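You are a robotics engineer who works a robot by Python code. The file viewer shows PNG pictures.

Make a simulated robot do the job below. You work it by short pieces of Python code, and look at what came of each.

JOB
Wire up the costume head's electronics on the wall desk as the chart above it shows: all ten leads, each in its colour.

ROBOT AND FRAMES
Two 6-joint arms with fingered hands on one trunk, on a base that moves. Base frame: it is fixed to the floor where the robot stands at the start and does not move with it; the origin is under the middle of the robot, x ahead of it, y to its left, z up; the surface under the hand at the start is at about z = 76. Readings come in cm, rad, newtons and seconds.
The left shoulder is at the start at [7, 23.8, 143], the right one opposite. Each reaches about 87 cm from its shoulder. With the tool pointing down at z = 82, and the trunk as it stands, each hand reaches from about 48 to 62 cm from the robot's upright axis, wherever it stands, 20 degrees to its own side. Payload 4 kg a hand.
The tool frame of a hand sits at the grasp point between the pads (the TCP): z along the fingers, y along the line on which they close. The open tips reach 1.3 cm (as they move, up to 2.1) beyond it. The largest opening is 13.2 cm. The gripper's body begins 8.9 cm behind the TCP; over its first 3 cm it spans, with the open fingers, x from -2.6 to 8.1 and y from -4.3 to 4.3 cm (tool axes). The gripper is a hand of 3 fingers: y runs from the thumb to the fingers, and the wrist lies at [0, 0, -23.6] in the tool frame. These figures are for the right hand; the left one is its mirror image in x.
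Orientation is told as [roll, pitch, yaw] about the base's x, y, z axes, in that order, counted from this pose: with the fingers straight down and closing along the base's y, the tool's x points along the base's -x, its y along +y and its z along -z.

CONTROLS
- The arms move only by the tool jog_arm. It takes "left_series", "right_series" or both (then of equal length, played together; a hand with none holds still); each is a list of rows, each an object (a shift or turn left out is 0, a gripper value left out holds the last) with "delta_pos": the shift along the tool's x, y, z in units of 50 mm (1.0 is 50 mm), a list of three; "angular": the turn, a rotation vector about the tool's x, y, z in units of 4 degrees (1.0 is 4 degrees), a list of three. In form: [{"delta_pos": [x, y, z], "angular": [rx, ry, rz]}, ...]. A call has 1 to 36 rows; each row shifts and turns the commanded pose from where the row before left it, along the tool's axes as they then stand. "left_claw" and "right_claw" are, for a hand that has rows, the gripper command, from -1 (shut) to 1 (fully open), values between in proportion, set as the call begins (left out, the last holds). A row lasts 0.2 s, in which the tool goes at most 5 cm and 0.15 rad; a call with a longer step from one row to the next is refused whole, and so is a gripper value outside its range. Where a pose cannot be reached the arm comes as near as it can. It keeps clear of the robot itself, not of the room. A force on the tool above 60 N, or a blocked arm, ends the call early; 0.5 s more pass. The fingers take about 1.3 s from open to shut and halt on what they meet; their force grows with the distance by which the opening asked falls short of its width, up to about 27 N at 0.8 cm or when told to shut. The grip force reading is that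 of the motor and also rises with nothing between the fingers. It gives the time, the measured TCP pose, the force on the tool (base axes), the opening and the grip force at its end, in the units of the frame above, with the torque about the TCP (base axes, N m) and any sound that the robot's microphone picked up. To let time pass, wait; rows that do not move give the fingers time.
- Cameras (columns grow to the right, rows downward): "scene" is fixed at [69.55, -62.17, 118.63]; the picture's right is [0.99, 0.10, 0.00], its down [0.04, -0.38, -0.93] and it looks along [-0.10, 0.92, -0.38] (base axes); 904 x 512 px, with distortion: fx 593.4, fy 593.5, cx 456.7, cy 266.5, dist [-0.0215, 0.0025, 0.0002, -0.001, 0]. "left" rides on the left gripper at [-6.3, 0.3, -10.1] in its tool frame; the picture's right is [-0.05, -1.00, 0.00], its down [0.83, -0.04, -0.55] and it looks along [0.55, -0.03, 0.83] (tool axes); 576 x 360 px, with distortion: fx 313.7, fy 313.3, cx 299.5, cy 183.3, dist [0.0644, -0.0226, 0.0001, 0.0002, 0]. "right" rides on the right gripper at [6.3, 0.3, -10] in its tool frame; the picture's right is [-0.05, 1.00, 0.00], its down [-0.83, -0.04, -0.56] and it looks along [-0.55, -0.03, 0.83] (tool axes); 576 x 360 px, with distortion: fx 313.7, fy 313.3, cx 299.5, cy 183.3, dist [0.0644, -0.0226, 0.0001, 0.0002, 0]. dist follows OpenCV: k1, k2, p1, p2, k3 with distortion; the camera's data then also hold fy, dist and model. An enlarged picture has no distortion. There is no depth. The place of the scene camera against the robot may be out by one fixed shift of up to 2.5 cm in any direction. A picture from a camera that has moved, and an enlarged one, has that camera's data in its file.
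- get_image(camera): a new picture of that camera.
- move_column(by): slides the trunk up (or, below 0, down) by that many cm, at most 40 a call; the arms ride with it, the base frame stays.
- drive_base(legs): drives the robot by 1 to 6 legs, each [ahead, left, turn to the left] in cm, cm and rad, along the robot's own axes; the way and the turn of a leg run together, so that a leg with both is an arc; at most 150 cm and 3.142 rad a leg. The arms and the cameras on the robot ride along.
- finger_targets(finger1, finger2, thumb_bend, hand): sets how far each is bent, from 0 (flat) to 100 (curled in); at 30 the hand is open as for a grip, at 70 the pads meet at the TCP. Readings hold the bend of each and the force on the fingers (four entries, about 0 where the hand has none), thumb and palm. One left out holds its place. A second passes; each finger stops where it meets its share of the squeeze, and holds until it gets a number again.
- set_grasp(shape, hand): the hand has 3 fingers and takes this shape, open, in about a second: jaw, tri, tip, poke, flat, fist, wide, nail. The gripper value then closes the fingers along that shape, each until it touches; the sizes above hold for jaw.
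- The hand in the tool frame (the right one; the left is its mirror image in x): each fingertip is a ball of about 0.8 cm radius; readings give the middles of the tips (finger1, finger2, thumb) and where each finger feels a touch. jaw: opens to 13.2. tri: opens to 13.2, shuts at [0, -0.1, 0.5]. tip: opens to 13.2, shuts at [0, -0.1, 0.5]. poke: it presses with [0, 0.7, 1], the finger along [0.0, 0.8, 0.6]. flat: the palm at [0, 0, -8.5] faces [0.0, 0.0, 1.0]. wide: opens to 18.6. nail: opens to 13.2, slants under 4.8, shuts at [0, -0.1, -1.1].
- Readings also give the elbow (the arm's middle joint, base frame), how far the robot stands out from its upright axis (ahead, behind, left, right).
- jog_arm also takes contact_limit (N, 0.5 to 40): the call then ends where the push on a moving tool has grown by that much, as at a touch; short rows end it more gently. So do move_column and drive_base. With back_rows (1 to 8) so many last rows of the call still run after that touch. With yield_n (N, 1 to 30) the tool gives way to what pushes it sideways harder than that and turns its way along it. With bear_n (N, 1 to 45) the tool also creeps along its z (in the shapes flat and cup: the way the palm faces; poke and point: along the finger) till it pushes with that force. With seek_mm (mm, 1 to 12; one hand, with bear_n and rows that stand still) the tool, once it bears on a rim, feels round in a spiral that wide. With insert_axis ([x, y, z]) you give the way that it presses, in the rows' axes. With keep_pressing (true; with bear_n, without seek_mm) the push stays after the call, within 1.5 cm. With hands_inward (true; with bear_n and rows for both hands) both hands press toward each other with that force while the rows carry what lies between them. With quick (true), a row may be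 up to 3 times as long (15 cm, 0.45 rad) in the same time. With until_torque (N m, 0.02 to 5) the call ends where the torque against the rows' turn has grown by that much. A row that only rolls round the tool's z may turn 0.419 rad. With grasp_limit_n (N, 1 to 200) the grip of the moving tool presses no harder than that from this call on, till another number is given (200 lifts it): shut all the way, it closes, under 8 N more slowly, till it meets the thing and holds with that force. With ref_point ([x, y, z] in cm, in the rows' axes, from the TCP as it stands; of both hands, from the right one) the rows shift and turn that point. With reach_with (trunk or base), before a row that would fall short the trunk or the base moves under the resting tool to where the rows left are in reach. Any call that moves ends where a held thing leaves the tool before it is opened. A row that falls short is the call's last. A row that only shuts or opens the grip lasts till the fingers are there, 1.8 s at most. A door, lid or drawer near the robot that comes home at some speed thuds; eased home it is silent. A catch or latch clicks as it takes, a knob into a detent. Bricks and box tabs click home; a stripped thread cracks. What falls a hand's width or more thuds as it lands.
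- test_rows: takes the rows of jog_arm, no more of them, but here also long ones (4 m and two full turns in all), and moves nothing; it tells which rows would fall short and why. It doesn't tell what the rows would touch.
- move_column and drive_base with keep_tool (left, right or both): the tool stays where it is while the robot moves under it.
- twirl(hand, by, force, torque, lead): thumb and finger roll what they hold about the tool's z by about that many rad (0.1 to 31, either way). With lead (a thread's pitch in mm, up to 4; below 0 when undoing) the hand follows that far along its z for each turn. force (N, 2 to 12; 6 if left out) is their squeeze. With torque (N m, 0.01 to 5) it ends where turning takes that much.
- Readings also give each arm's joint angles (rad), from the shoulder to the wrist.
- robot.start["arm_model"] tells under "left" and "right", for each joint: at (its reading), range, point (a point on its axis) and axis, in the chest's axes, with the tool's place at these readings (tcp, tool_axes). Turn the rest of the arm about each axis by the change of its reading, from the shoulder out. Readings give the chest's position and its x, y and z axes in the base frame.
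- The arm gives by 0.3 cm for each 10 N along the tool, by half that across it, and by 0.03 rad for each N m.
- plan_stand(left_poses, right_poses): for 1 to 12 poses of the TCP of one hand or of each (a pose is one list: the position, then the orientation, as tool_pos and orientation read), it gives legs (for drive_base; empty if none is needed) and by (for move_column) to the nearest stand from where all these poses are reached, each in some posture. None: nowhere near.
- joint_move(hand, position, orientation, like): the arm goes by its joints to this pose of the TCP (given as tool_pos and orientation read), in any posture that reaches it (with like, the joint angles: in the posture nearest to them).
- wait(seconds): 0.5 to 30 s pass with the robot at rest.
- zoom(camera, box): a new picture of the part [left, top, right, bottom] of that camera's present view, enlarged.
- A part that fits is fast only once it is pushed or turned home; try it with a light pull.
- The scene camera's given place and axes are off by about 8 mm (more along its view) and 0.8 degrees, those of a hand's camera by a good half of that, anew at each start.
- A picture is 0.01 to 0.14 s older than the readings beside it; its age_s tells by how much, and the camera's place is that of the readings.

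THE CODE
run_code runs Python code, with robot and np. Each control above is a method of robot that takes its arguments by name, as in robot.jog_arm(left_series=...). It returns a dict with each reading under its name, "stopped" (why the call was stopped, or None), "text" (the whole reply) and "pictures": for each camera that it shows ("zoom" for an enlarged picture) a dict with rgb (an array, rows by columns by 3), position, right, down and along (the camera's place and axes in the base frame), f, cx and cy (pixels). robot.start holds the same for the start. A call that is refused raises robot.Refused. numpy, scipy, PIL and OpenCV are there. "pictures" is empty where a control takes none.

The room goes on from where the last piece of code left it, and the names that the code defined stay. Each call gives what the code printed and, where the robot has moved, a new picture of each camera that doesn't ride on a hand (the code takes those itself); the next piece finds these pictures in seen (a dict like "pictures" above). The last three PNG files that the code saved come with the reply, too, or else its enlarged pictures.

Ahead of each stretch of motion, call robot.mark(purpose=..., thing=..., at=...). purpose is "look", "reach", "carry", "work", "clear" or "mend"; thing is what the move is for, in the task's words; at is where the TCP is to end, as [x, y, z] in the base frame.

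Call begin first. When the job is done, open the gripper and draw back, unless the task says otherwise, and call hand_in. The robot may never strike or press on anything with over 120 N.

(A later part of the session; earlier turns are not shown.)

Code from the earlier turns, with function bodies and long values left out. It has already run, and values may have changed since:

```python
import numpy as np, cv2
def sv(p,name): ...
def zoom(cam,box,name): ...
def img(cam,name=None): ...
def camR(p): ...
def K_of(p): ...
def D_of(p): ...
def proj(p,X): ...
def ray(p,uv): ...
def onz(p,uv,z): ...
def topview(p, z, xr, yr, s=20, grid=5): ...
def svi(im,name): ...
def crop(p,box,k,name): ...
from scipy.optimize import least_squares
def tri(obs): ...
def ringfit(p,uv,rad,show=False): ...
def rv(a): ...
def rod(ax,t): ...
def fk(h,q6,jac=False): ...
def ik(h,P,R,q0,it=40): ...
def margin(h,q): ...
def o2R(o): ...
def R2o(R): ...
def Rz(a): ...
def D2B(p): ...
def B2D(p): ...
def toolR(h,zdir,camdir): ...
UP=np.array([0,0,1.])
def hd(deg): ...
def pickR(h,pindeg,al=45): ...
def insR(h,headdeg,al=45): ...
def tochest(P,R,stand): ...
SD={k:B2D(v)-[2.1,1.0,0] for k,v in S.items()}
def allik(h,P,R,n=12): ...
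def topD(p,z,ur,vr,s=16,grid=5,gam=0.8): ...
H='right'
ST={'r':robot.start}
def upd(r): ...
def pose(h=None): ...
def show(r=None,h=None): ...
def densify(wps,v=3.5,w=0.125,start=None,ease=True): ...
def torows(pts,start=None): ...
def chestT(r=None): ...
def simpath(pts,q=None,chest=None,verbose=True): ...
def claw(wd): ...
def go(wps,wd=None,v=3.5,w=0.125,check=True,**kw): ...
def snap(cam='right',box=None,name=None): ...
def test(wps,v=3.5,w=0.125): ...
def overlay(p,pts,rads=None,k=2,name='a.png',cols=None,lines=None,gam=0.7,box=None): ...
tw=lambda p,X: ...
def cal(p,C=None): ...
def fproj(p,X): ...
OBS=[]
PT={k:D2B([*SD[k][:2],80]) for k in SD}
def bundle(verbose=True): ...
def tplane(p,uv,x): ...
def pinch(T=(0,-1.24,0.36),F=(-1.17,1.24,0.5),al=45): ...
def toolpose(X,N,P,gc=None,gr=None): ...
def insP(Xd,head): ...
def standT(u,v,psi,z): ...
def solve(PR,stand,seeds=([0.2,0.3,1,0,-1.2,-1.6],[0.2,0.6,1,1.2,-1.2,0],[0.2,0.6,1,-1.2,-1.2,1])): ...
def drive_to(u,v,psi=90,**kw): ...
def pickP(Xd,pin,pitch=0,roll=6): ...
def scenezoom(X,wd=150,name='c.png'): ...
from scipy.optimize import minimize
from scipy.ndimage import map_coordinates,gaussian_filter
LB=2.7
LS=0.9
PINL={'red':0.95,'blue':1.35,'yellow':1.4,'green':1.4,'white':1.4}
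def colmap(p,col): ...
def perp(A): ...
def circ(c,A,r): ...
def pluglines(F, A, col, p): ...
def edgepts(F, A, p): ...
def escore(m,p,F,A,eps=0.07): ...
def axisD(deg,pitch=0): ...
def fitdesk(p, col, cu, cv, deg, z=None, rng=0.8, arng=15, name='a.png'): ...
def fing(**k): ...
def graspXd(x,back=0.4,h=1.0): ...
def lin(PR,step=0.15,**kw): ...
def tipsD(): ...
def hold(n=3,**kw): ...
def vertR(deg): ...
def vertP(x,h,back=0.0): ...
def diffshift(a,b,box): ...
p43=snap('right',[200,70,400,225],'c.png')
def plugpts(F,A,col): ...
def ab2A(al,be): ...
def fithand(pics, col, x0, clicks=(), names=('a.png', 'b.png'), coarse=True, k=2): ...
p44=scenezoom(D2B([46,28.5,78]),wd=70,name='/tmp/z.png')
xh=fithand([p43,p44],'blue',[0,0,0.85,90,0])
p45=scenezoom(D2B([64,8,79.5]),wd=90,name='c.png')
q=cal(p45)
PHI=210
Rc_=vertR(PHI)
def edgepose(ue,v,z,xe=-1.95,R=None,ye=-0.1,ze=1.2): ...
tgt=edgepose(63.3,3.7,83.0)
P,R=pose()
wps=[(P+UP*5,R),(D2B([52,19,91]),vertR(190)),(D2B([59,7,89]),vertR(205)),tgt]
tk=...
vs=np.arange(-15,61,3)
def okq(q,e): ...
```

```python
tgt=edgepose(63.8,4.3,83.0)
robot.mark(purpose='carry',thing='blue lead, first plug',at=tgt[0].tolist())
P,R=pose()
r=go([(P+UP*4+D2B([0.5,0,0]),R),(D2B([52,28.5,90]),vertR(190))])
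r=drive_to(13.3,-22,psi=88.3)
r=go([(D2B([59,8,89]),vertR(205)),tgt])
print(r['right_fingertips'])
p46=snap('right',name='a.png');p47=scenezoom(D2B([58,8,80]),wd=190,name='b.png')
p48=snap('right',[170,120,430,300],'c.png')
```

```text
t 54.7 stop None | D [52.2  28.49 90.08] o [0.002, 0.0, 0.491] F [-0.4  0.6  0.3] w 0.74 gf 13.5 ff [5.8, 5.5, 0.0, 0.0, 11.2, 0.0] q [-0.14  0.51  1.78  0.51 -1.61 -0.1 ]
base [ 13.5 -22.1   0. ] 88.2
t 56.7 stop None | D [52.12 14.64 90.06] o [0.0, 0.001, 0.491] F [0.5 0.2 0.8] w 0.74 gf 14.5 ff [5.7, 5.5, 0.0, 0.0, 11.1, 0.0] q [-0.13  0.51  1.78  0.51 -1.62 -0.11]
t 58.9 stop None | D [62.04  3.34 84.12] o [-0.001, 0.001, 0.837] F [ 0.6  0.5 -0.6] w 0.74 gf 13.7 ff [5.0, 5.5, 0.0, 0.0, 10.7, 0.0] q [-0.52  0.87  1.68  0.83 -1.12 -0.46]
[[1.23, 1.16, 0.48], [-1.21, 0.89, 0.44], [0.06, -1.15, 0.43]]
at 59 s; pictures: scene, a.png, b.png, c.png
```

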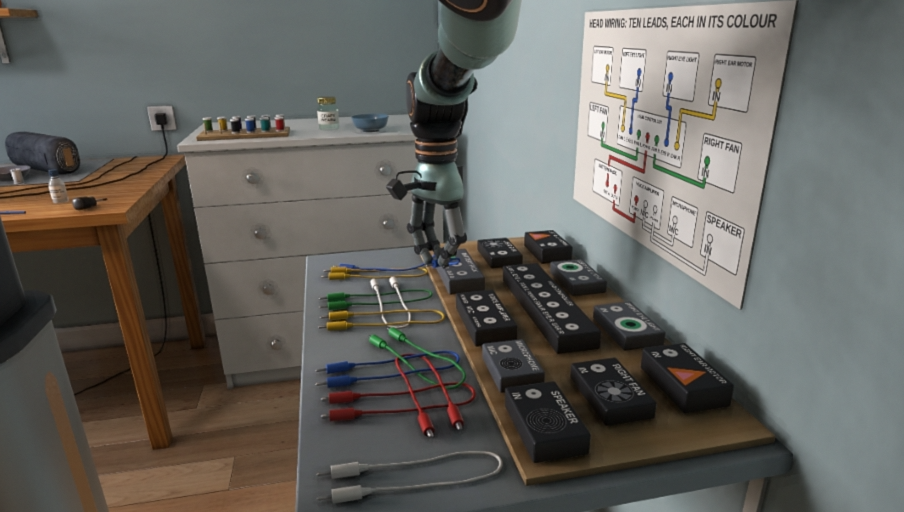

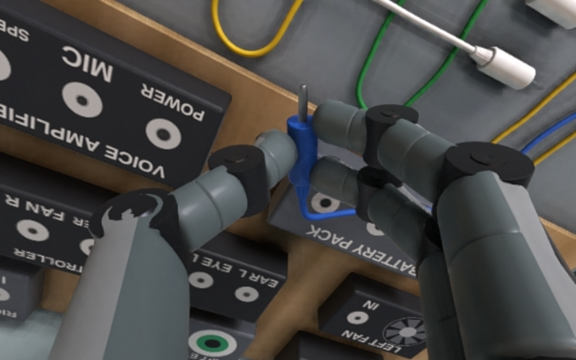

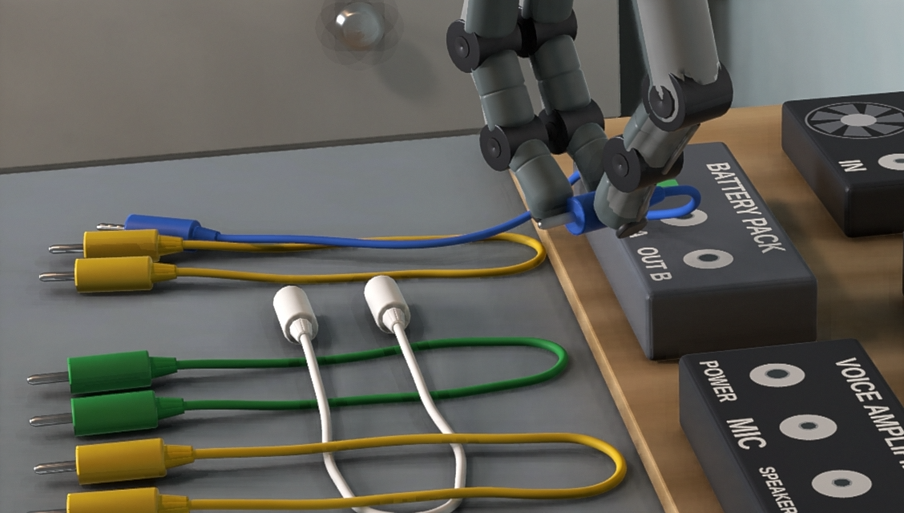

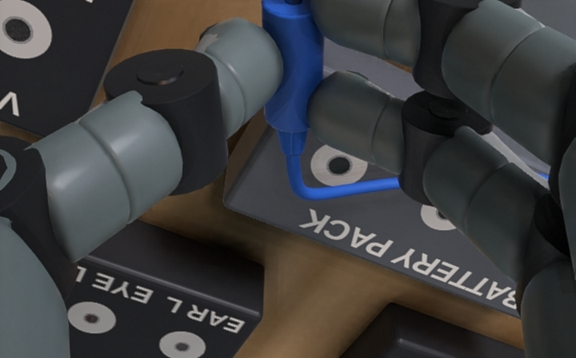

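```python
RR=0.92
def findsock(p,n,X=None,tol=0.12):
    q=cal(p);X=PT[n] if X is None else X
    if (X-q['position'])@q['along']<1: return None
    c=fproj(q,circ(X,UP,RR)[:-1]);uv=fproj(q,X)[0];Hh,W=p['rgb'].shape[:2]
    if c.min()<3 or c[:,0].max()>W-4 or c[:,1].max()>Hh-4: return None
    g=gaussian_filter(np.asarray(p['rgb']).astype(float).min(2),0.6)
    X=X.copy();t=np.linspace(0,2*np.pi,48,endpoint=False);dirs=np.c_[np.cos(t),np.sin(t),0*t]
    for it,span in enumerate((0.5,0.3,0.2)):
        rs=np.linspace(RR-span,RR+span,41)
        pts=X+dirs[:,None,:]*rs[None,:,None];u=fproj(q,pts.reshape(-1,3))
        val=map_coordinates(g,u.T[::-1],order=1,mode='nearest').reshape(48,-1)
        d=-np.gradient(gaussian_filter(val,(0,1.5)),axis=1);k=d.argmax(1);st=val[:,:6].mean(1)-val[:,-6:].mean(1)
        E=X+dirs*rs[k][:,None];good=(d.max(1)>0.4*np.percentile(d.max(1),75))&(k>0)&(k<40)
        if good.sum()<20: return None
        s=least_squares(lambda y:np.linalg.norm(E[good,:2]-y[:2],axis=1)-y[2],np.r_[X[:2],RR],loss='cauchy',f_scale=0.03)
        X[:2]=s.x[:2];inl=(np.abs(s.fun)<0.06).sum()
    if inl<30 or abs(s.x[2]-RR)>tol: return None
    return fproj(q,X)[0],X,s.x[2],inl
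def addsocks(p,sig=0.06):
    out={}
    for n in SD:
        f=findsock(p,n)
        if f is not None:
            out[n]=(B2D(f[1]-PT[n])[:2].round(2).tolist(),round(f[2],2),int(f[3]));OBS.append((p,n,f[0],sig))
    print(p['id'],p['cam'],out)
for p in (p46,p47,p45): addsocks(p)
bundle()
q=cal(p47)
for uv,z in [((650,291),79.95),((815,277),79.95),((617,235),79.95)]: print(B2D(onz(q,uv,z)[0]).round(2))
q=cal(p45)
for uv,z in [((350,52),79.95),((505,347),79.95)]: print(B2D(onz(q,uv,z)[0]).round(2))
svi(topD(cal(p48),PT['batB'][2],(60,72),(-2,14),s=60,grid=1),'a.png')
p49=snap('right',[200,70,400,225],'/tmp/z.png');p50=scenezoom(pose()[0],wd=70,name='/tmp/z.png')
xh=fithand([p49,p50],'blue',xh,names=('b.png','c.png'))
```

```text
53 right {'aMIC': ([-0.05, 0.11], np.float64(0.85), 48), 'aPOW': ([-0.05, 0.08], np.float64(0.85), 48), 'EARL': ([-0.11, -0.0], np.float64(0.86), 47), 'EYEL': ([-0.14, 0.03], np.float64(0.86), 48), 'FANR': ([-0.16, 0.12], np.float64(0.86), 48), 'lfan': ([-0.09, -0.04], np.float64(0.86), 48)}
54 scene {'aSPK': ([0.02, -0.02], np.float64(0.86), 48), 'aMIC': ([0.02, -0.03], np.float64(0.86), 48), 'aPOW': ([0.02, -0.03], np.float64(0.86), 48), 'batB': ([0.01, -0.05], np.float64(0.86), 48), 'batA': ([0.01, -0.05], np.float64(0.85), 30)}
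52 scene {'batB': ([0.0, -0.08], np.float64(0.85), 48), 'batA': ([0.01, -0.08], np.float64(0.85), 48)}
right [-2.410e-01  6.323e-01  1.830e-02 -7.300e-03  1.500e-03  2.000e-04] sd [0.0437 0.0415 0.0546 0.0022 0.0022 0.0013]
scene [-0.7582  1.4847  1.4153  0.0025  0.0081  0.0153] sd [0.1063 0.0892 0.1429 0.0011 0.0011 0.0019]
rms 0.39730530544645876
big 16 [-1.15  1.83  0.51] [-2.2  1.4]
{'EARL': [76.57, 6.02, 79.73], 'EARR': [76.38, -14.95, 79.73], 'EYEL': [76.53, 2.53, 79.73], 'EYER': [76.42, -11.44, 79.73], 'FANL': [76.51, -0.96, 79.73], 'FANR': [76.45, -7.93, 79.72], 'POWER': [76.48, -4.45, 79.73], 'aMIC': [66.48, -6.36, 79.53], 'aPOW': [66.51, -2.57, 79.53], 'aSPK': [66.45, -10.16, 79.53], 'b1l': [43.23, 28.15, 76.62], 'b1r': [43.72, 24.88, 76.62], 'b2l': [42.96, -12.85, 76.63], 'b2r': [42.92, -16.0, 76.63], 'batA': [66.37, 9.9, 80.02], 'batB': [66.34, 5.96, 80.02], 'lear': [85.38, 15.33, 79.95], 'leye': [84.39, -0.64, 80.0], 'lfan': [76.03, 15.46, 79.15], 'mic': [66.37, -17.37, 79.15], 'r1l': [43.5, -19.37, 76.63], 'r1r': [43.45, -22.71, 76.63], 'rear': [85.06, -24.53, 79.95], 'reye': [84.3, -11.94, 80.0], 'rfan': [75.69, -24.44, 79.15], 'spk': [66.27, -28.16, 79.57], 'w1l': [42.86, -32.12, 76.63], 'y1l': [44.55, 21.49, 76.62], 'y1r': [44.08, 18.21, 76.62]}
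[63.9   3.87 79.95]
[69.48  3.66 79.95]
[63.83  8.94 79.95]
[63.86 16.82 79.95]
[63.75  3.41 79.95]
in hand [-0.27 -0.11  0.82 91.1   1.59] score [np.float64(0.31), np.float64(0.24)] click 0.0
   tip s 1.54 dist 1.26 [-0.04  1.22 -0.31]
   tip s -0.91 dist 1.10 [-0.04  1.02 -0.4 ]
   tip s 0.31 dist 1.12 [ 0.02 -1.05 -0.38]
at 59 s; pictures: z.png, b.png, c.png
```

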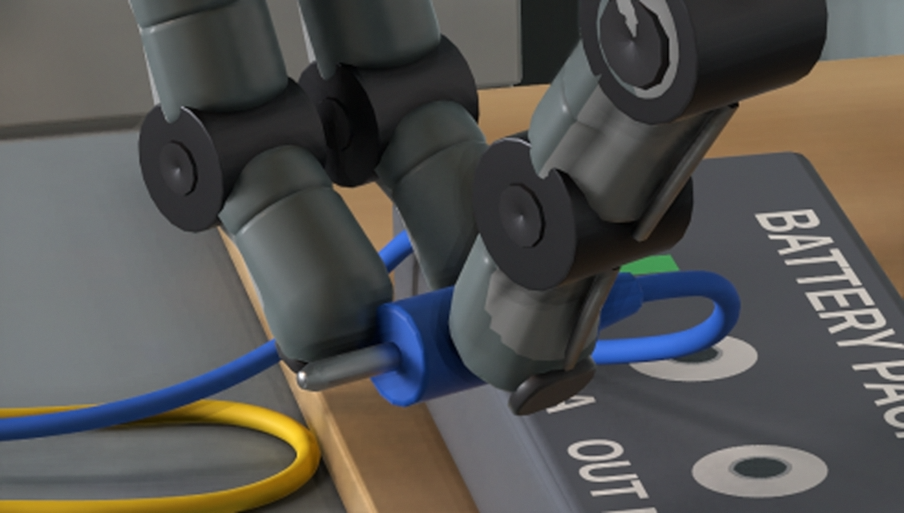

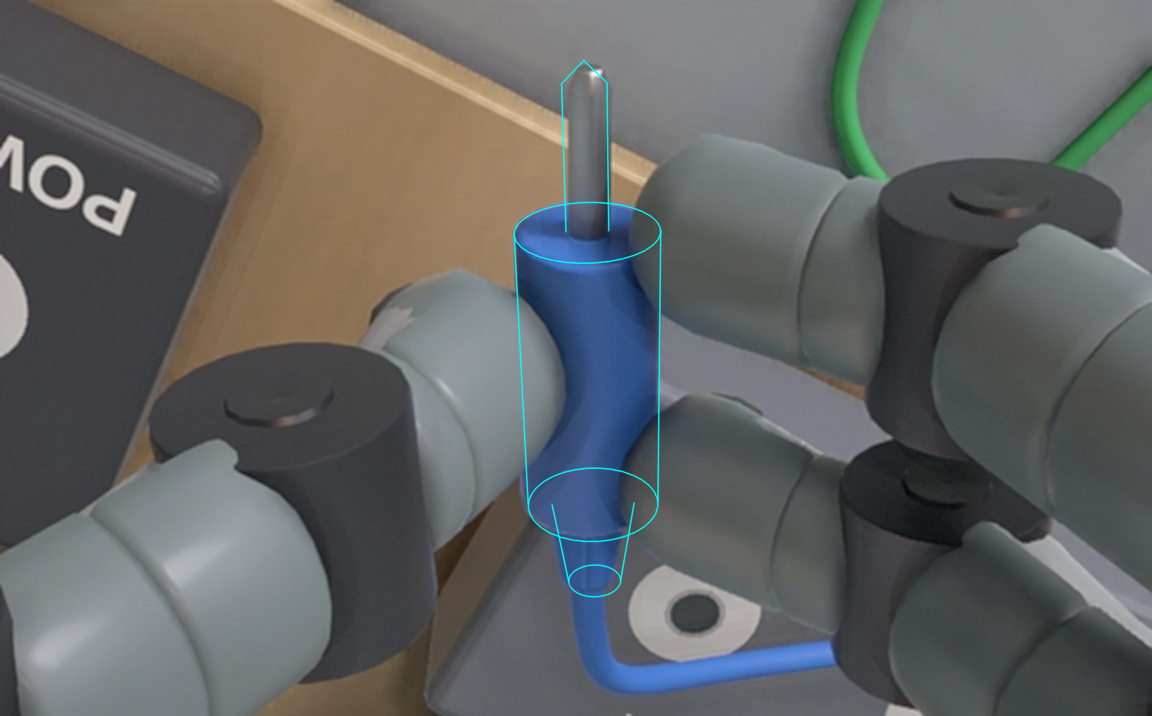

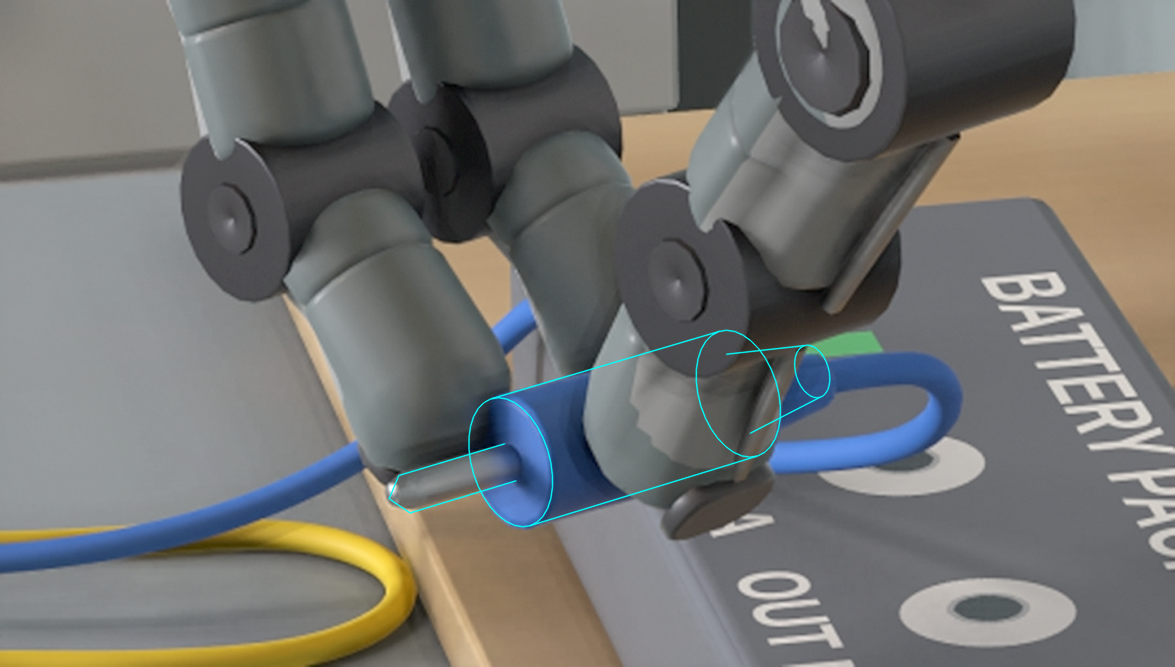

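```python
RR=0.86
robot.mark(purpose='work',thing='blue lead, first plug',at=edgepose(63.7,4.5,80.0,xe=-1.85,ze=-0.6)[0].tolist())
r=go([edgepose(63.7,4.5,80.0,xe=-1.85,ze=1.6)],v=1.2,right_claw=-1,grasp_limit_n=5)
def edgeT(ue=63.7,v=4.5,z=80.0):
    P,R=pose();o=R.T@(D2B([ue,v,z])-P);d=R.T@D2B([0,1,0]);return (o+d*(-0.1-o[1])/d[1]).round(2)
print(edgeT(),r['right_fingertips'])
r=lin(edgepose(63.7,4.5,80.0,xe=-1.85,ze=0.3),step=0.2,contact_limit=10);print(edgeT(),r['right_fingertips'])
p51=snap('right',[200,70,400,225],'a.png');p52=scenezoom(pose()[0],wd=70,name='b.png')
```

```text
t 60.0 stop None | D [62.08  3.72 81.73] o [-0.001, 0.003, 0.837] F [-0.9  0.1 -0.3] w 0.67 gf 5.4 ff [2.1, 2.1, 0.0, 0.0, 4.0, 0.1] q [-0.45  0.77  1.58  0.77 -1.13 -0.55]
[-1.82 -0.1   1.72] [[1.23, 1.16, 0.48], [-1.15, 1.01, 0.51], [-0.02, -1.26, 0.4]]
t 62.2 stop stopped in row 8 (right hand): the held thing left the tool; the commanded pose is now the measured one | D [61.93  3.71 80.44] o [0.004, -0.002, 0.84] F [-0.8  0.2  1.1] w 0.0 gf 4.3 ff [0.1, 0.0, 0.1, 0.1, 0.0, 0.0] q [-0.43  0.73  1.54  0.74 -1.11 -0.58]
   >> stopped in row 8 (right hand): the held thing left the tool; the commanded pose is now the measured one
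[-1.99 -0.1   0.44] [[1.17, 0.7, 0.45], [-1.15, 0.43, 0.58], [-0.03, -0.8, 0.4]]
at 62 s; pictures: scene, a.png, b.png
```

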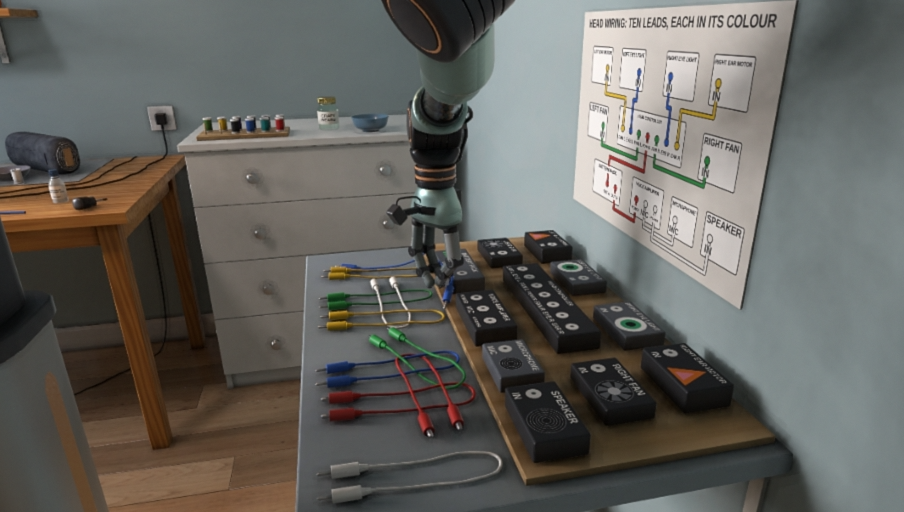

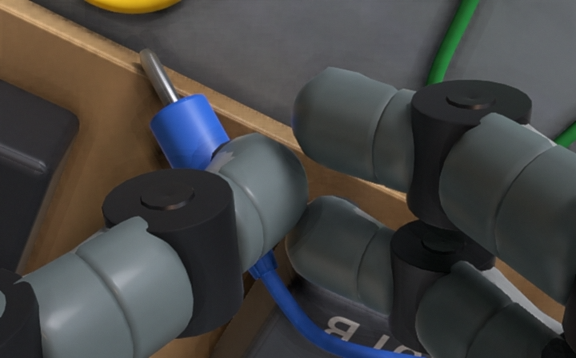

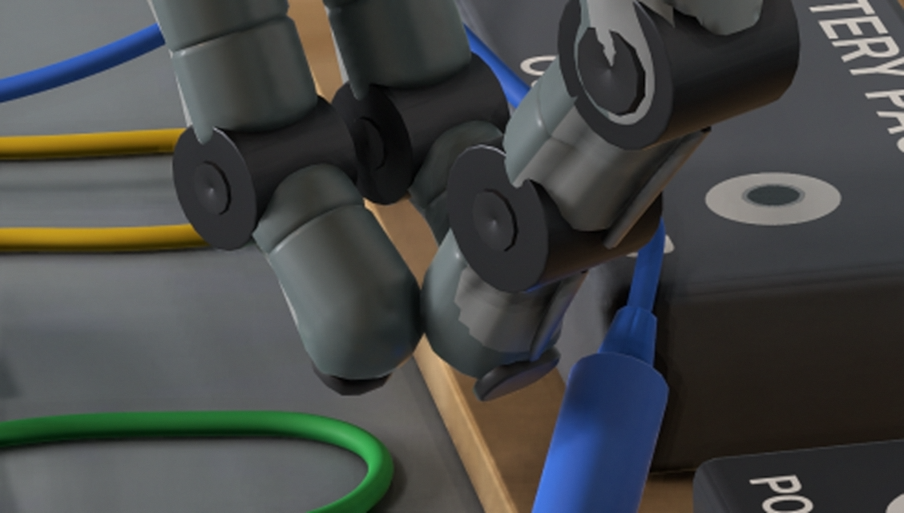

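```python
print(ST['r']['text'][-500:])
p53=scenezoom(D2B([63,3,79]),wd=110,name='a.png');p54=snap('right',name='b.png');p55=snap('right',[200,70,400,225],'c.png')
```

```text
, 0.74, -1.112, -0.579]
right_elbow: [63.04, -4.67, 119.78]
right joints allow a turn about the tool's z of: [3.491, -2.443]
trunk travel left (down, up): [-87.5, 6.5]
robot x, y, heading: [19.67, -16.87, 1.854]
stands out: [44.3, 26.4, 56.7, 53.7]
chest position: [19.46, -16.77, 142.96]
chest axes: [[-0.2805, 0.9598, -0.0011], [-0.9598, -0.2805, 0.0001], [-0.0002, 0.001, 1.0]]
stops so far: 1
stopped in row 8 (right hand): the held thing left the tool; the commanded pose is now the measured one
at 66 s; pictures: a.png, b.png, c.png
```

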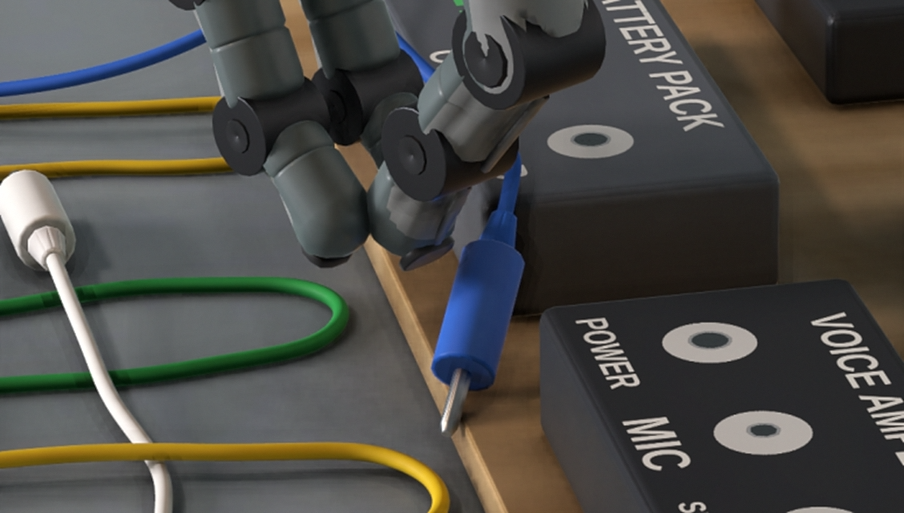

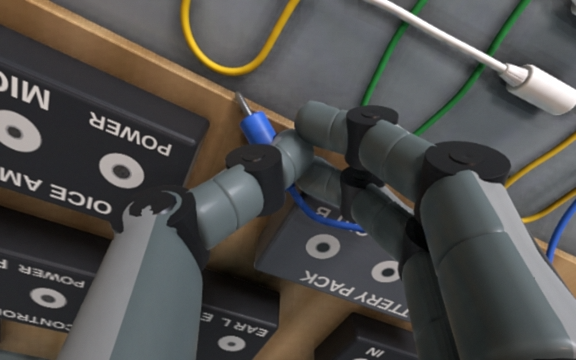

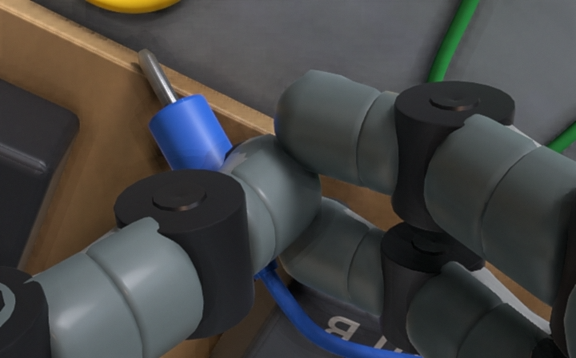

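```python
a,e1=tri([(cal(p53),(445,433)),(cal(p55),(144,50))]);print(B2D(a).round(2),e1)
b,e2=tri([(cal(p53),(505,212)),(cal(p55),(262,268))]);print(B2D(b).round(2),e2)
d=B2D(a-b);print(np.linalg.norm(d),np.degrees(np.arctan2(d[1],d[0])),np.degrees(np.arcsin(-d[2]/np.linalg.norm(d))))
print(tipsD())
```

```text
[62.22  0.47 76.75] [0.03497357854429304, 0.034973578544304704]
[64.13  4.   79.49] [0.09755403566454206, 0.09755403566454264]
4.863823870815863 -118.44482439213387 34.28449774336244
[[60.57  3.73 79.99]
 [62.71  4.67 79.86]
 [62.36  3.04 80.04]]
at 66 s; pictures: none, as the robot has not moved
```

```python
BOX={'bat':(63.7,69.6,3.5,17.0,80.02),'amp':(63.7,69.6,-13.2,0.3,79.53),'mic':(63.7,69.5,-23.6,-15.2,79.15),'spk':(63.5,69.6,-35.3,-25.7,79.57),
'ctl':(73.6,79.6,-17.3,8.5,79.73),'lfan':(73,79,13.3,22.5,79.15),'rfan':(72.8,78.6,-32.3,-22.3,79.15),'leye':(81.6,87.6,-2.6,7,79.8),'reye':(81.6,87.6,-19.5,-10,79.8),
'lear':(82.4,88.4,13,23,79.95),'rear':(82.3,88.2,-32.5,-22.3,79.95),'board':(62.7,89.5,-38,30.5,76.7),'desk':(41.8,90.5,-39.5,31,76.0),'wall':(90.5,99,-200,200,250)}
def handpts(w=1.2,f1=None):
    y=w/2+0.8;out=[]
    def chain(n,pts,rs):
        for i in range(len(pts)-1):
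            for t in np.linspace(0,1,5): out.append((n+str(i),np.array(pts[i])*(1-t)+np.array(pts[i+1])*t,rs[i]*(1-t)+rs[i+1]*t))
    for n,x,yy in(('f1',1.2,f1 if f1 is not None else y),('f2',-1.2,y)):
        chain(n+'_',[(x,yy,0.5),(x,yy+1.6,-1.1),(x,yy*.5+3.3,-4.5),(x,2.3,-9)],[.8,1.0,1.1,1.0]);out.append((n+'nail',np.array([x,yy-.2,1.25]),.25))
    chain('th_',[(0,-y,.45),(0,-y-.95,-1.7),(0,-y*.5-3.4,-4.8),(0,-2.3,-9)],[.8,1.05,1.35,1.2]);out.append(('thnail',np.array([0,-y-.25,1.25]),.3))
    for z in(-11,-13,-15):
        for yy in(-1.3,1.3): out.append(('palm',np.array([0,yy,z]),3.1))
    for yy in(-1,1):
        for z in(-12.5,-14.5):out.append(('box',np.array([-4.2,yy,z]),1.1))
        out.append(('cam',np.array([6.7,yy*.6,-11.]),1.6))
    out.append(('cam',np.array([4.5,0,-11.5]),0.8))
    for z in(-18,-21,-24):out.append(('wrist',np.array([0,0,z]),5.0))
    return out
def boxdist(X,b):
    lo=np.array([b[0],b[2],0]);hi=np.array([b[1],b[3],b[4]]);d=np.maximum(np.maximum(lo-X,X-hi),0)
    return np.linalg.norm(d) if d.any() else -min(np.minimum(X-lo,hi-X))
PLUGGED={}
def clearance(PR,w=1.2,f1=None,top=5,skip=()):
    res={}
    for n,t,r in handpts(w,f1):
        X=B2D(PR[0]+PR[1]@t)
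        for k,b in BOX.items():
            d=boxdist(X,b)-r;res[(n,k)]=min(res.get((n,k),9),d)
        for k in PLUGGED:
            if k in skip: continue
            s=B2D(PT[k]);h=X[2]-s[2];rho=np.linalg.norm(X[:2]-s[:2])
            d=min(np.hypot(max(rho-.6,0),max(h-2.7,0)),np.hypot(max(rho-.3,0),max(h-4.6,0)))-r;res[(n,'P'+k)]=min(res.get((n,'P'+k),9),d)
    l=sorted(res.items(),key=lambda kv:kv[1])[:top];print('clear',[(k[0],k[1],round(float(v),2)) for k,v in l]);return l[0][1]
A=(a-b)/np.linalg.norm(a-b)
GC,GR=pinch((0,-1.15,0.42),(-1.2,1.1,0.5))
for d in (1.5,1.75,2.0):
  for al in (40,45,50):
    gc,gr=pinch((0,-1.15,0.42),(-1.2,1.1,0.5),al);PR=toolpose(a-A*(1.4+d),UP,A,gc,gr);print(d,al,end=' ');clearance(PR,1.6,top=4)
```

```text
1.5 40 clear [('th_0', 'bat', 0.07), ('th_1', 'bat', 0.07), ('thnail', 'board', 0.48), ('th_0', 'board', 0.79)]
1.5 45 clear [('th_0', 'bat', 0.23), ('th_1', 'bat', 0.23), ('thnail', 'board', 0.49), ('th_0', 'board', 0.8)]
1.5 50 clear [('th_0', 'bat', 0.39), ('th_1', 'bat', 0.39), ('thnail', 'board', 0.51), ('th_0', 'amp', 0.81)]
1.75 40 clear [('th_0', 'bat', -0.07), ('th_1', 'bat', -0.07), ('thnail', 'board', 0.62), ('th_0', 'board', 0.93)]
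1.75 45 clear [('th_0', 'bat', 0.1), ('th_1', 'bat', 0.1), ('thnail', 'board', 0.63), ('th_0', 'board', 0.94)]
1.75 50 clear [('th_0', 'bat', 0.26), ('th_1', 'bat', 0.27), ('thnail', 'board', 0.65), ('th_0', 'board', 0.96)]
2.0 40 clear [('th_0', 'bat', -0.18), ('th_1', 'bat', -0.18), ('thnail', 'board', 0.76), ('f2_0', 'bat', 0.96)]
2.0 45 clear [('th_0', 'bat', -0.03), ('th_1', 'bat', -0.0), ('thnail', 'board', 0.77), ('f2_0', 'bat', 0.96)]
2.0 50 clear [('th_0', 'bat', 0.09), ('th_1', 'bat', 0.17), ('thnail', 'board', 0.79), ('thnail', 'bat', 0.94)]
at 66 s; pictures: none, as the robot has not moved
```

```python
PRg=toolpose(a-A*(1.4+1.7),UP,A)
robot.mark(purpose='mend',thing='blue lead, first plug',at=PRg[0].tolist())
P,R=pose()
r=go([(P+UP*1.8+D2B([-0.4,0,0]),R)],v=1.2)
r=go([(PRg[0]+UP*3.3,PRg[1])],wd=1.6,v=2)
print(r['right_fingertips'])
p56=snap('right',[190,70,390,220],'/tmp/z.png');p57=scenezoom(D2B([63,2.5,79]),wd=80,name='/tmp/z.png')
def fitfree(pics,col,F0,A0,names=('a.png','b.png'),clicks=()):
    q=cal(pics[0]);At=q['tR'].T@A0;c=q['tR'].T@(F0-A0*LB/2-q['tp'])
    x=fithand(pics,col,np.r_[c,np.degrees(np.arctan2(At[0],At[2])),np.degrees(np.arcsin(At[1]))],clicks=clicks,names=names)
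    A_=q['tR']@ab2A(x[3],x[4]);F_=q['tp']+q['tR']@x[:3]+A_*LB/2;d=B2D(A_)
    print('front',B2D(F_).round(2),'heading %.1f down %.1f'%(np.degrees(np.arctan2(d[1],d[0])),np.degrees(np.arcsin(-d[2]))));return F_,A_
F1,A1=fitfree([p56,p57],'blue',a-A*1.4,A)
```

```text
t 66.4 stop None | D [61.61  3.64 82.23] o [0.004, -0.003, 0.84] F [-0.4  0.1  1. ] w 0.0 gf 5.3 ff [0.0, 0.0, 0.0, 0.1, 0.0, 0.1] q [-0.47  0.78  1.61  0.76 -1.13 -0.52]
t 68.7 stop None | D [63.56  2.25 82.32] o [0.114, 0.155, 1.885] F [-0.6 -0.6 -0.2] w 1.62 gf 0.1 ff [0.0, 0.0, 0.0, 0.0, 0.0, 0.0] q [-0.35  0.8   1.44  0.94 -1.3  -1.73]
[[1.18, 1.58, 0.51], [-1.22, 1.62, 0.67], [-0.02, -1.7, 0.46]]
in hand [-0.96 -0.27  4.07 48.39 19.02] score [np.float64(0.48), np.float64(0.62)] click 0.0
   tip s -0.12 dist 4.55 [ 2.22  1.89 -3.49]
   tip s -1.70 dist 3.51 [ 0.94  2.44 -2.33]
   tip s -2.06 dist 3.42 [ 2.4  -0.76 -2.31]
front [62.83  1.47 77.52] heading -116.6 down 28.1
at 69 s; pictures: scene, z.png, a.png, b.png
```

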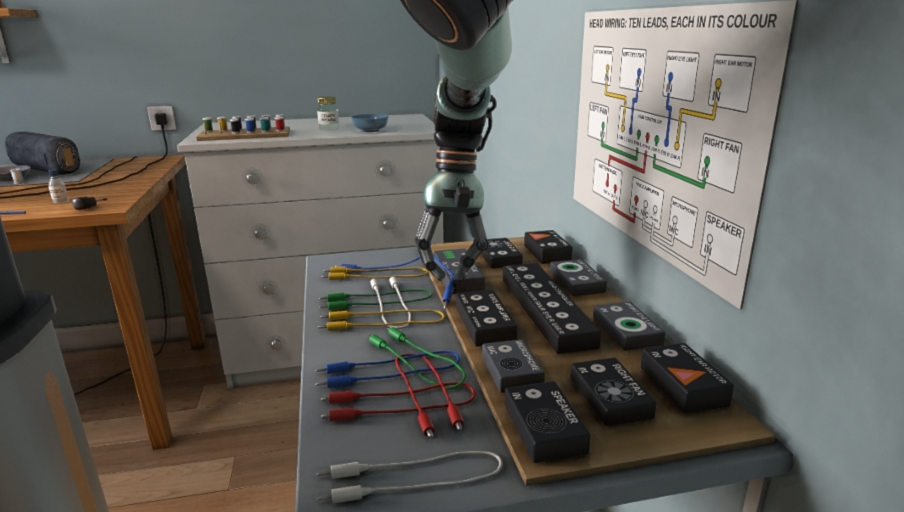

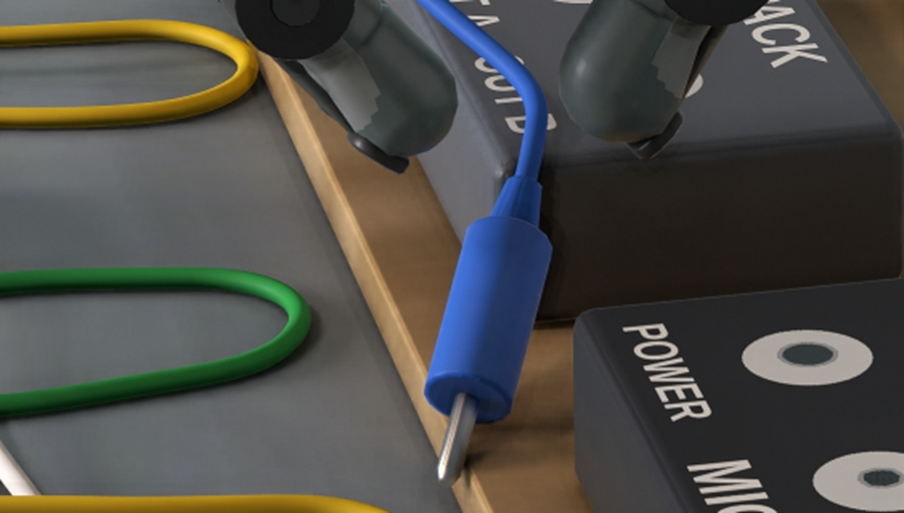

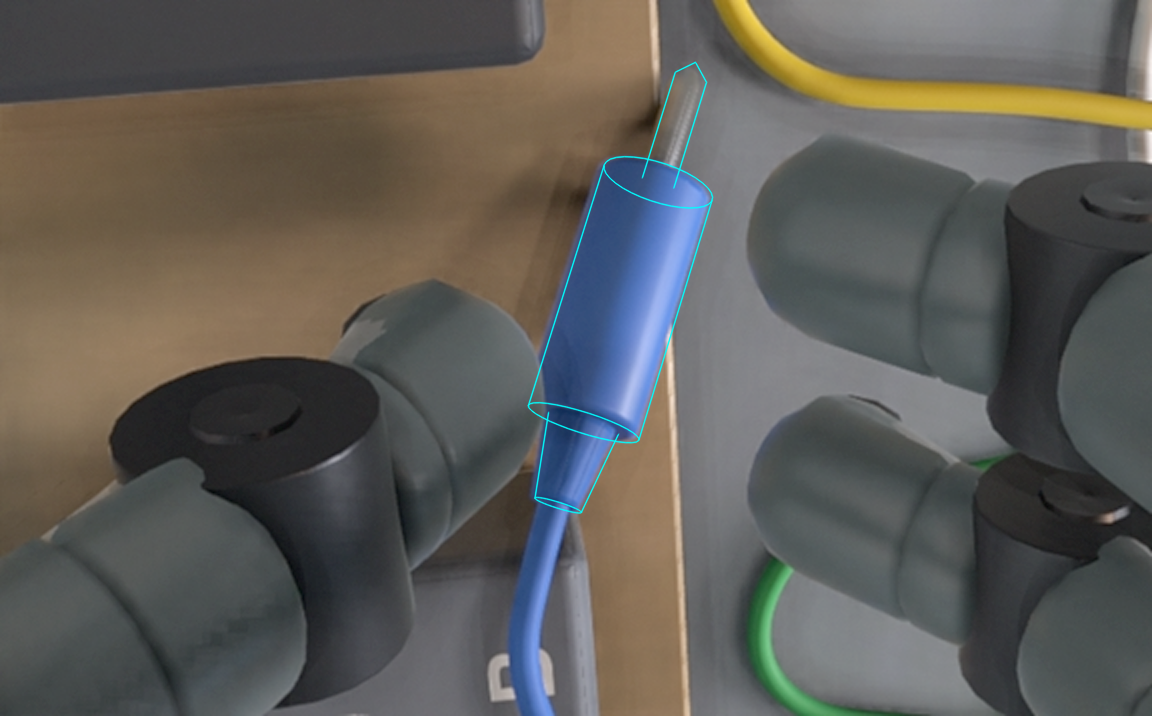

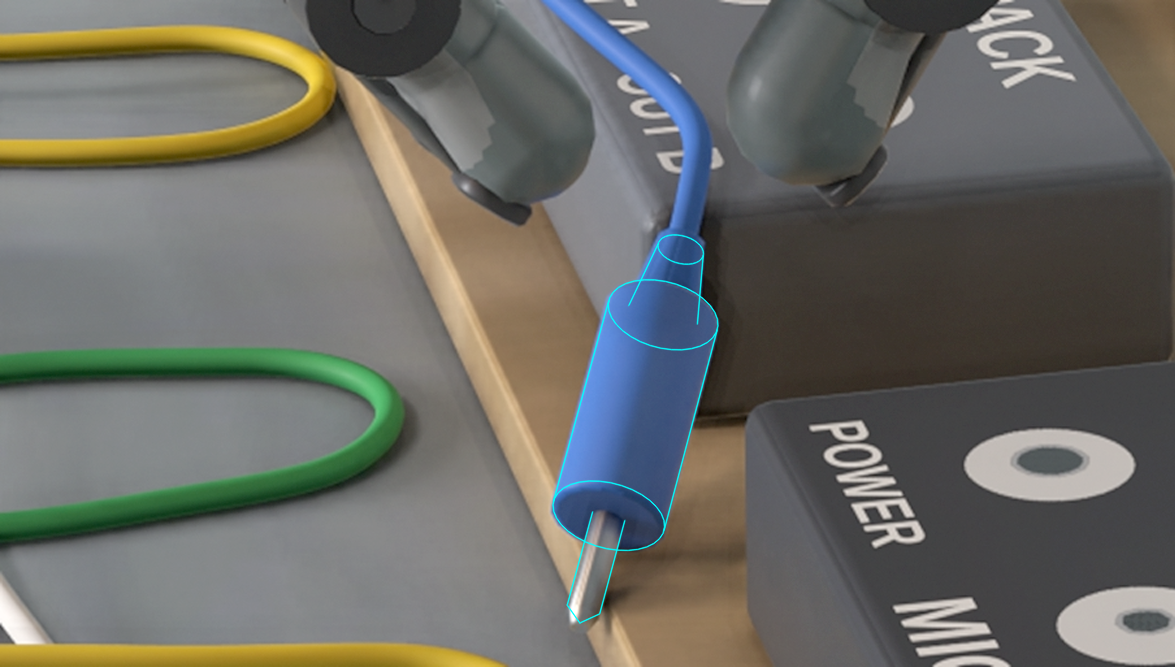

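```python
p58=snap('right',name='/tmp/z.png')
for p,uv in((p46,(325,203)),(p54,(322,246))):
    c,_=ringfit(p,uv,19);X,e=tri([(cal(p),c),(cal(p45),findsock(p45,'batB')[0])]);print(B2D(X),e)
PT['batB']=X;PT['batA']=X+D2B([0.03,4.0,0])
addsocks(p54);addsocks(p58);addsocks(p48);bundle()
zb=PT['batB'][2]
print(B2D(onz(cal(p56),(285,283),zb)[0]),B2D(onz(cal(p45),(505,347),zb-.05)[0]),B2D(onz(cal(p45),(350,52),zb-.05)[0]))
F1,A1=fitfree([p56,p57],'blue',F1,A1,clicks=[(1,'tip',(444,482)),(0,'tip',(347,32)),(1,'end',(524,185))],names=(None,None))
```

```text
[66.64059844  7.06704656 79.54353504] [0.033718856188660655, 0.03371885618865123]
[66.59894793  7.12421423 79.47032105] [0.03972835020029159, 0.03972835020029546]
61 right {'aPOW': ([-0.08, 0.07], np.float64(0.85), 48), 'batB': ([-0.03, -0.02], np.float64(0.86), 48), 'batA': ([-0.02, -0.04], np.float64(0.85), 36), 'EARL': ([-0.22, -0.02], np.float64(0.85), 48), 'POWER': ([-0.23, 0.1], np.float64(0.85), 48)}
65 right {'batB': ([0.09, 0.05], np.float64(0.86), 48), 'batA': ([0.1, 0.05], np.float64(0.86), 48)}
55 right {'batB': ([0.04, 0.01], np.float64(0.86), 34), 'EYEL': ([-0.01, 0.0], np.float64(0.86), 48)}
right [-2.092e-01  6.508e-01  3.820e-02 -6.600e-03  8.000e-04 -1.000e-04] sd [0.0397 0.0391 0.0522 0.002  0.002  0.0012]
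scene [-0.6803  1.462   1.3301  0.0018  0.0075  0.0168] sd [0.1    0.0867 0.1262 0.001  0.001  0.0018]
rms 0.4442981126503073
big 16 [-1.15  1.83  0.51] [-2.3  1.6]
{'EARL': [76.61, 6.08, 79.63], 'EARR': [76.43, -14.93, 79.64], 'EYEL': [76.6, 2.56, 79.64], 'EYER': [76.47, -11.41, 79.63], 'FANL': [76.56, -0.92, 79.63], 'FANR': [76.5, -7.94, 79.65], 'POWER': [76.52, -4.38, 79.61], 'aMIC': [66.51, -6.34, 79.46], 'aPOW': [66.54, -2.53, 79.45], 'aSPK': [66.48, -10.14, 79.46], 'b1l': [43.22, 28.17, 76.6], 'b1r': [43.7, 24.9, 76.59], 'b2l': [42.96, -12.85, 76.6], 'b2r': [42.92, -16.0, 76.6], 'batA': [66.68, 11.18, 79.43], 'batB': [66.65, 7.18, 79.43], 'lear': [85.43, 15.35, 79.86], 'leye': [84.35, -0.83, 80.0], 'lfan': [76.08, 15.52, 79.06], 'mic': [66.4, -17.36, 79.08], 'r1l': [43.5, -19.36, 76.6], 'r1r': [43.44, -22.71, 76.6], 'rear': [85.13, -24.53, 79.86], 'reye': [84.26, -12.11, 80.0], 'rfan': [75.73, -24.45, 79.07], 'spk': [66.3, -28.17, 79.5], 'w1l': [42.85, -32.12, 76.6], 'y1l': [44.54, 21.51, 76.59], 'y1r': [44.07, 18.22, 76.6]}
[64.16306174  4.94005176 79.43287399] [64.00723015  4.57221058 79.38287399] [64.1240675  18.17283915 79.38287399]
in hand [-0.96 -0.28  4.1  45.6  19.01] score [np.float64(0.52), np.float64(0.62)] click 0.026
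   tip s -0.32 dist 4.56 [ 2.36  1.96 -3.37]
   tip s -1.82 dist 3.48 [ 0.97  2.49 -2.22]
   tip s -2.23 dist 3.34 [ 2.45 -0.7  -2.16]
front [62.83  1.51 77.44] heading -117.6 down 30.6
at 71 s; pictures: z.png
```

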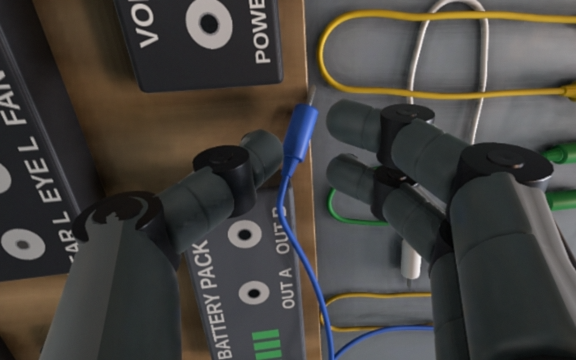

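```python
BOX['bat']=(63.95,69.8,4.6,18.2,79.43);BOX['amp']=(63.8,69.7,-13.2,0.4,79.46);BOX['ctl']=(73.6,79.6,-17.3,8.5,79.63)
PRg=toolpose(F1-A1*1.7,UP,A1);clearance(PRg,1.6)
r=go([(PRg[0]+UP*1.0,PRg[1])],v=1.2)
r=lin(PRg,step=0.33)
P,R=pose();print('err',B2D(P-PRg[0]).round(2))
p59=snap('right',[190,70,390,220],'/tmp/z.png');p60=scenezoom(D2B([63,2.5,79]),wd=80,name='/tmp/z.png')
F2,A2=fitfree([p59,p60],'blue',F1,A1)
print('pinch centre wanted',GC.round(2),'axis',GR[:,2].round(2))
```

```text
clear [('thnail', 'board', 0.4), ('th_0', 'board', 0.72), ('f2nail', 'board', 0.93), ('th_0', 'amp', 1.0), ('th_0', 'bat', 1.05)]
t 74.8 stop None | D [63.42  2.19 79.89] o [0.154, 0.206, 1.909] F [ 0.  -0.5  0.4] w 1.62 gf 0.1 ff [0.0, 0.0, 0.1, 0.1, 0.0, 0.0] q [-0.23  0.71  1.27  0.88 -1.35 -1.86]
t 76.0 stop None | D [63.52  2.38 78.88] o [0.146, 0.207, 1.898] F [-0.8  0.6  0.3] w 1.62 gf 0.1 ff [0.1, 0.1, 0.0, 0.1, 0.0, 0.0] q [-0.2   0.68  1.22  0.85 -1.34 -1.87]
err [-0.03  0.06 -0.  ]
in hand [-0.23  0.17  0.71 33.06 17.  ] score [np.float64(0.56), np.float64(0.2)] click 0.0
   tip s 0.99 dist 1.74 [ 0.89  1.12 -0.99]
   tip s -0.12 dist 1.76 [-0.93  1.49  0.06]
   tip s -0.64 dist 1.79 [ 0.54 -1.68  0.26]
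front [62.7   1.54 77.36] heading -120.7 down 38.8
pinch centre wanted [-0.6  -0.02  0.46] axis [0.63 0.31 0.71]
at 76 s; pictures: scene, z.png, a.png, b.png
```

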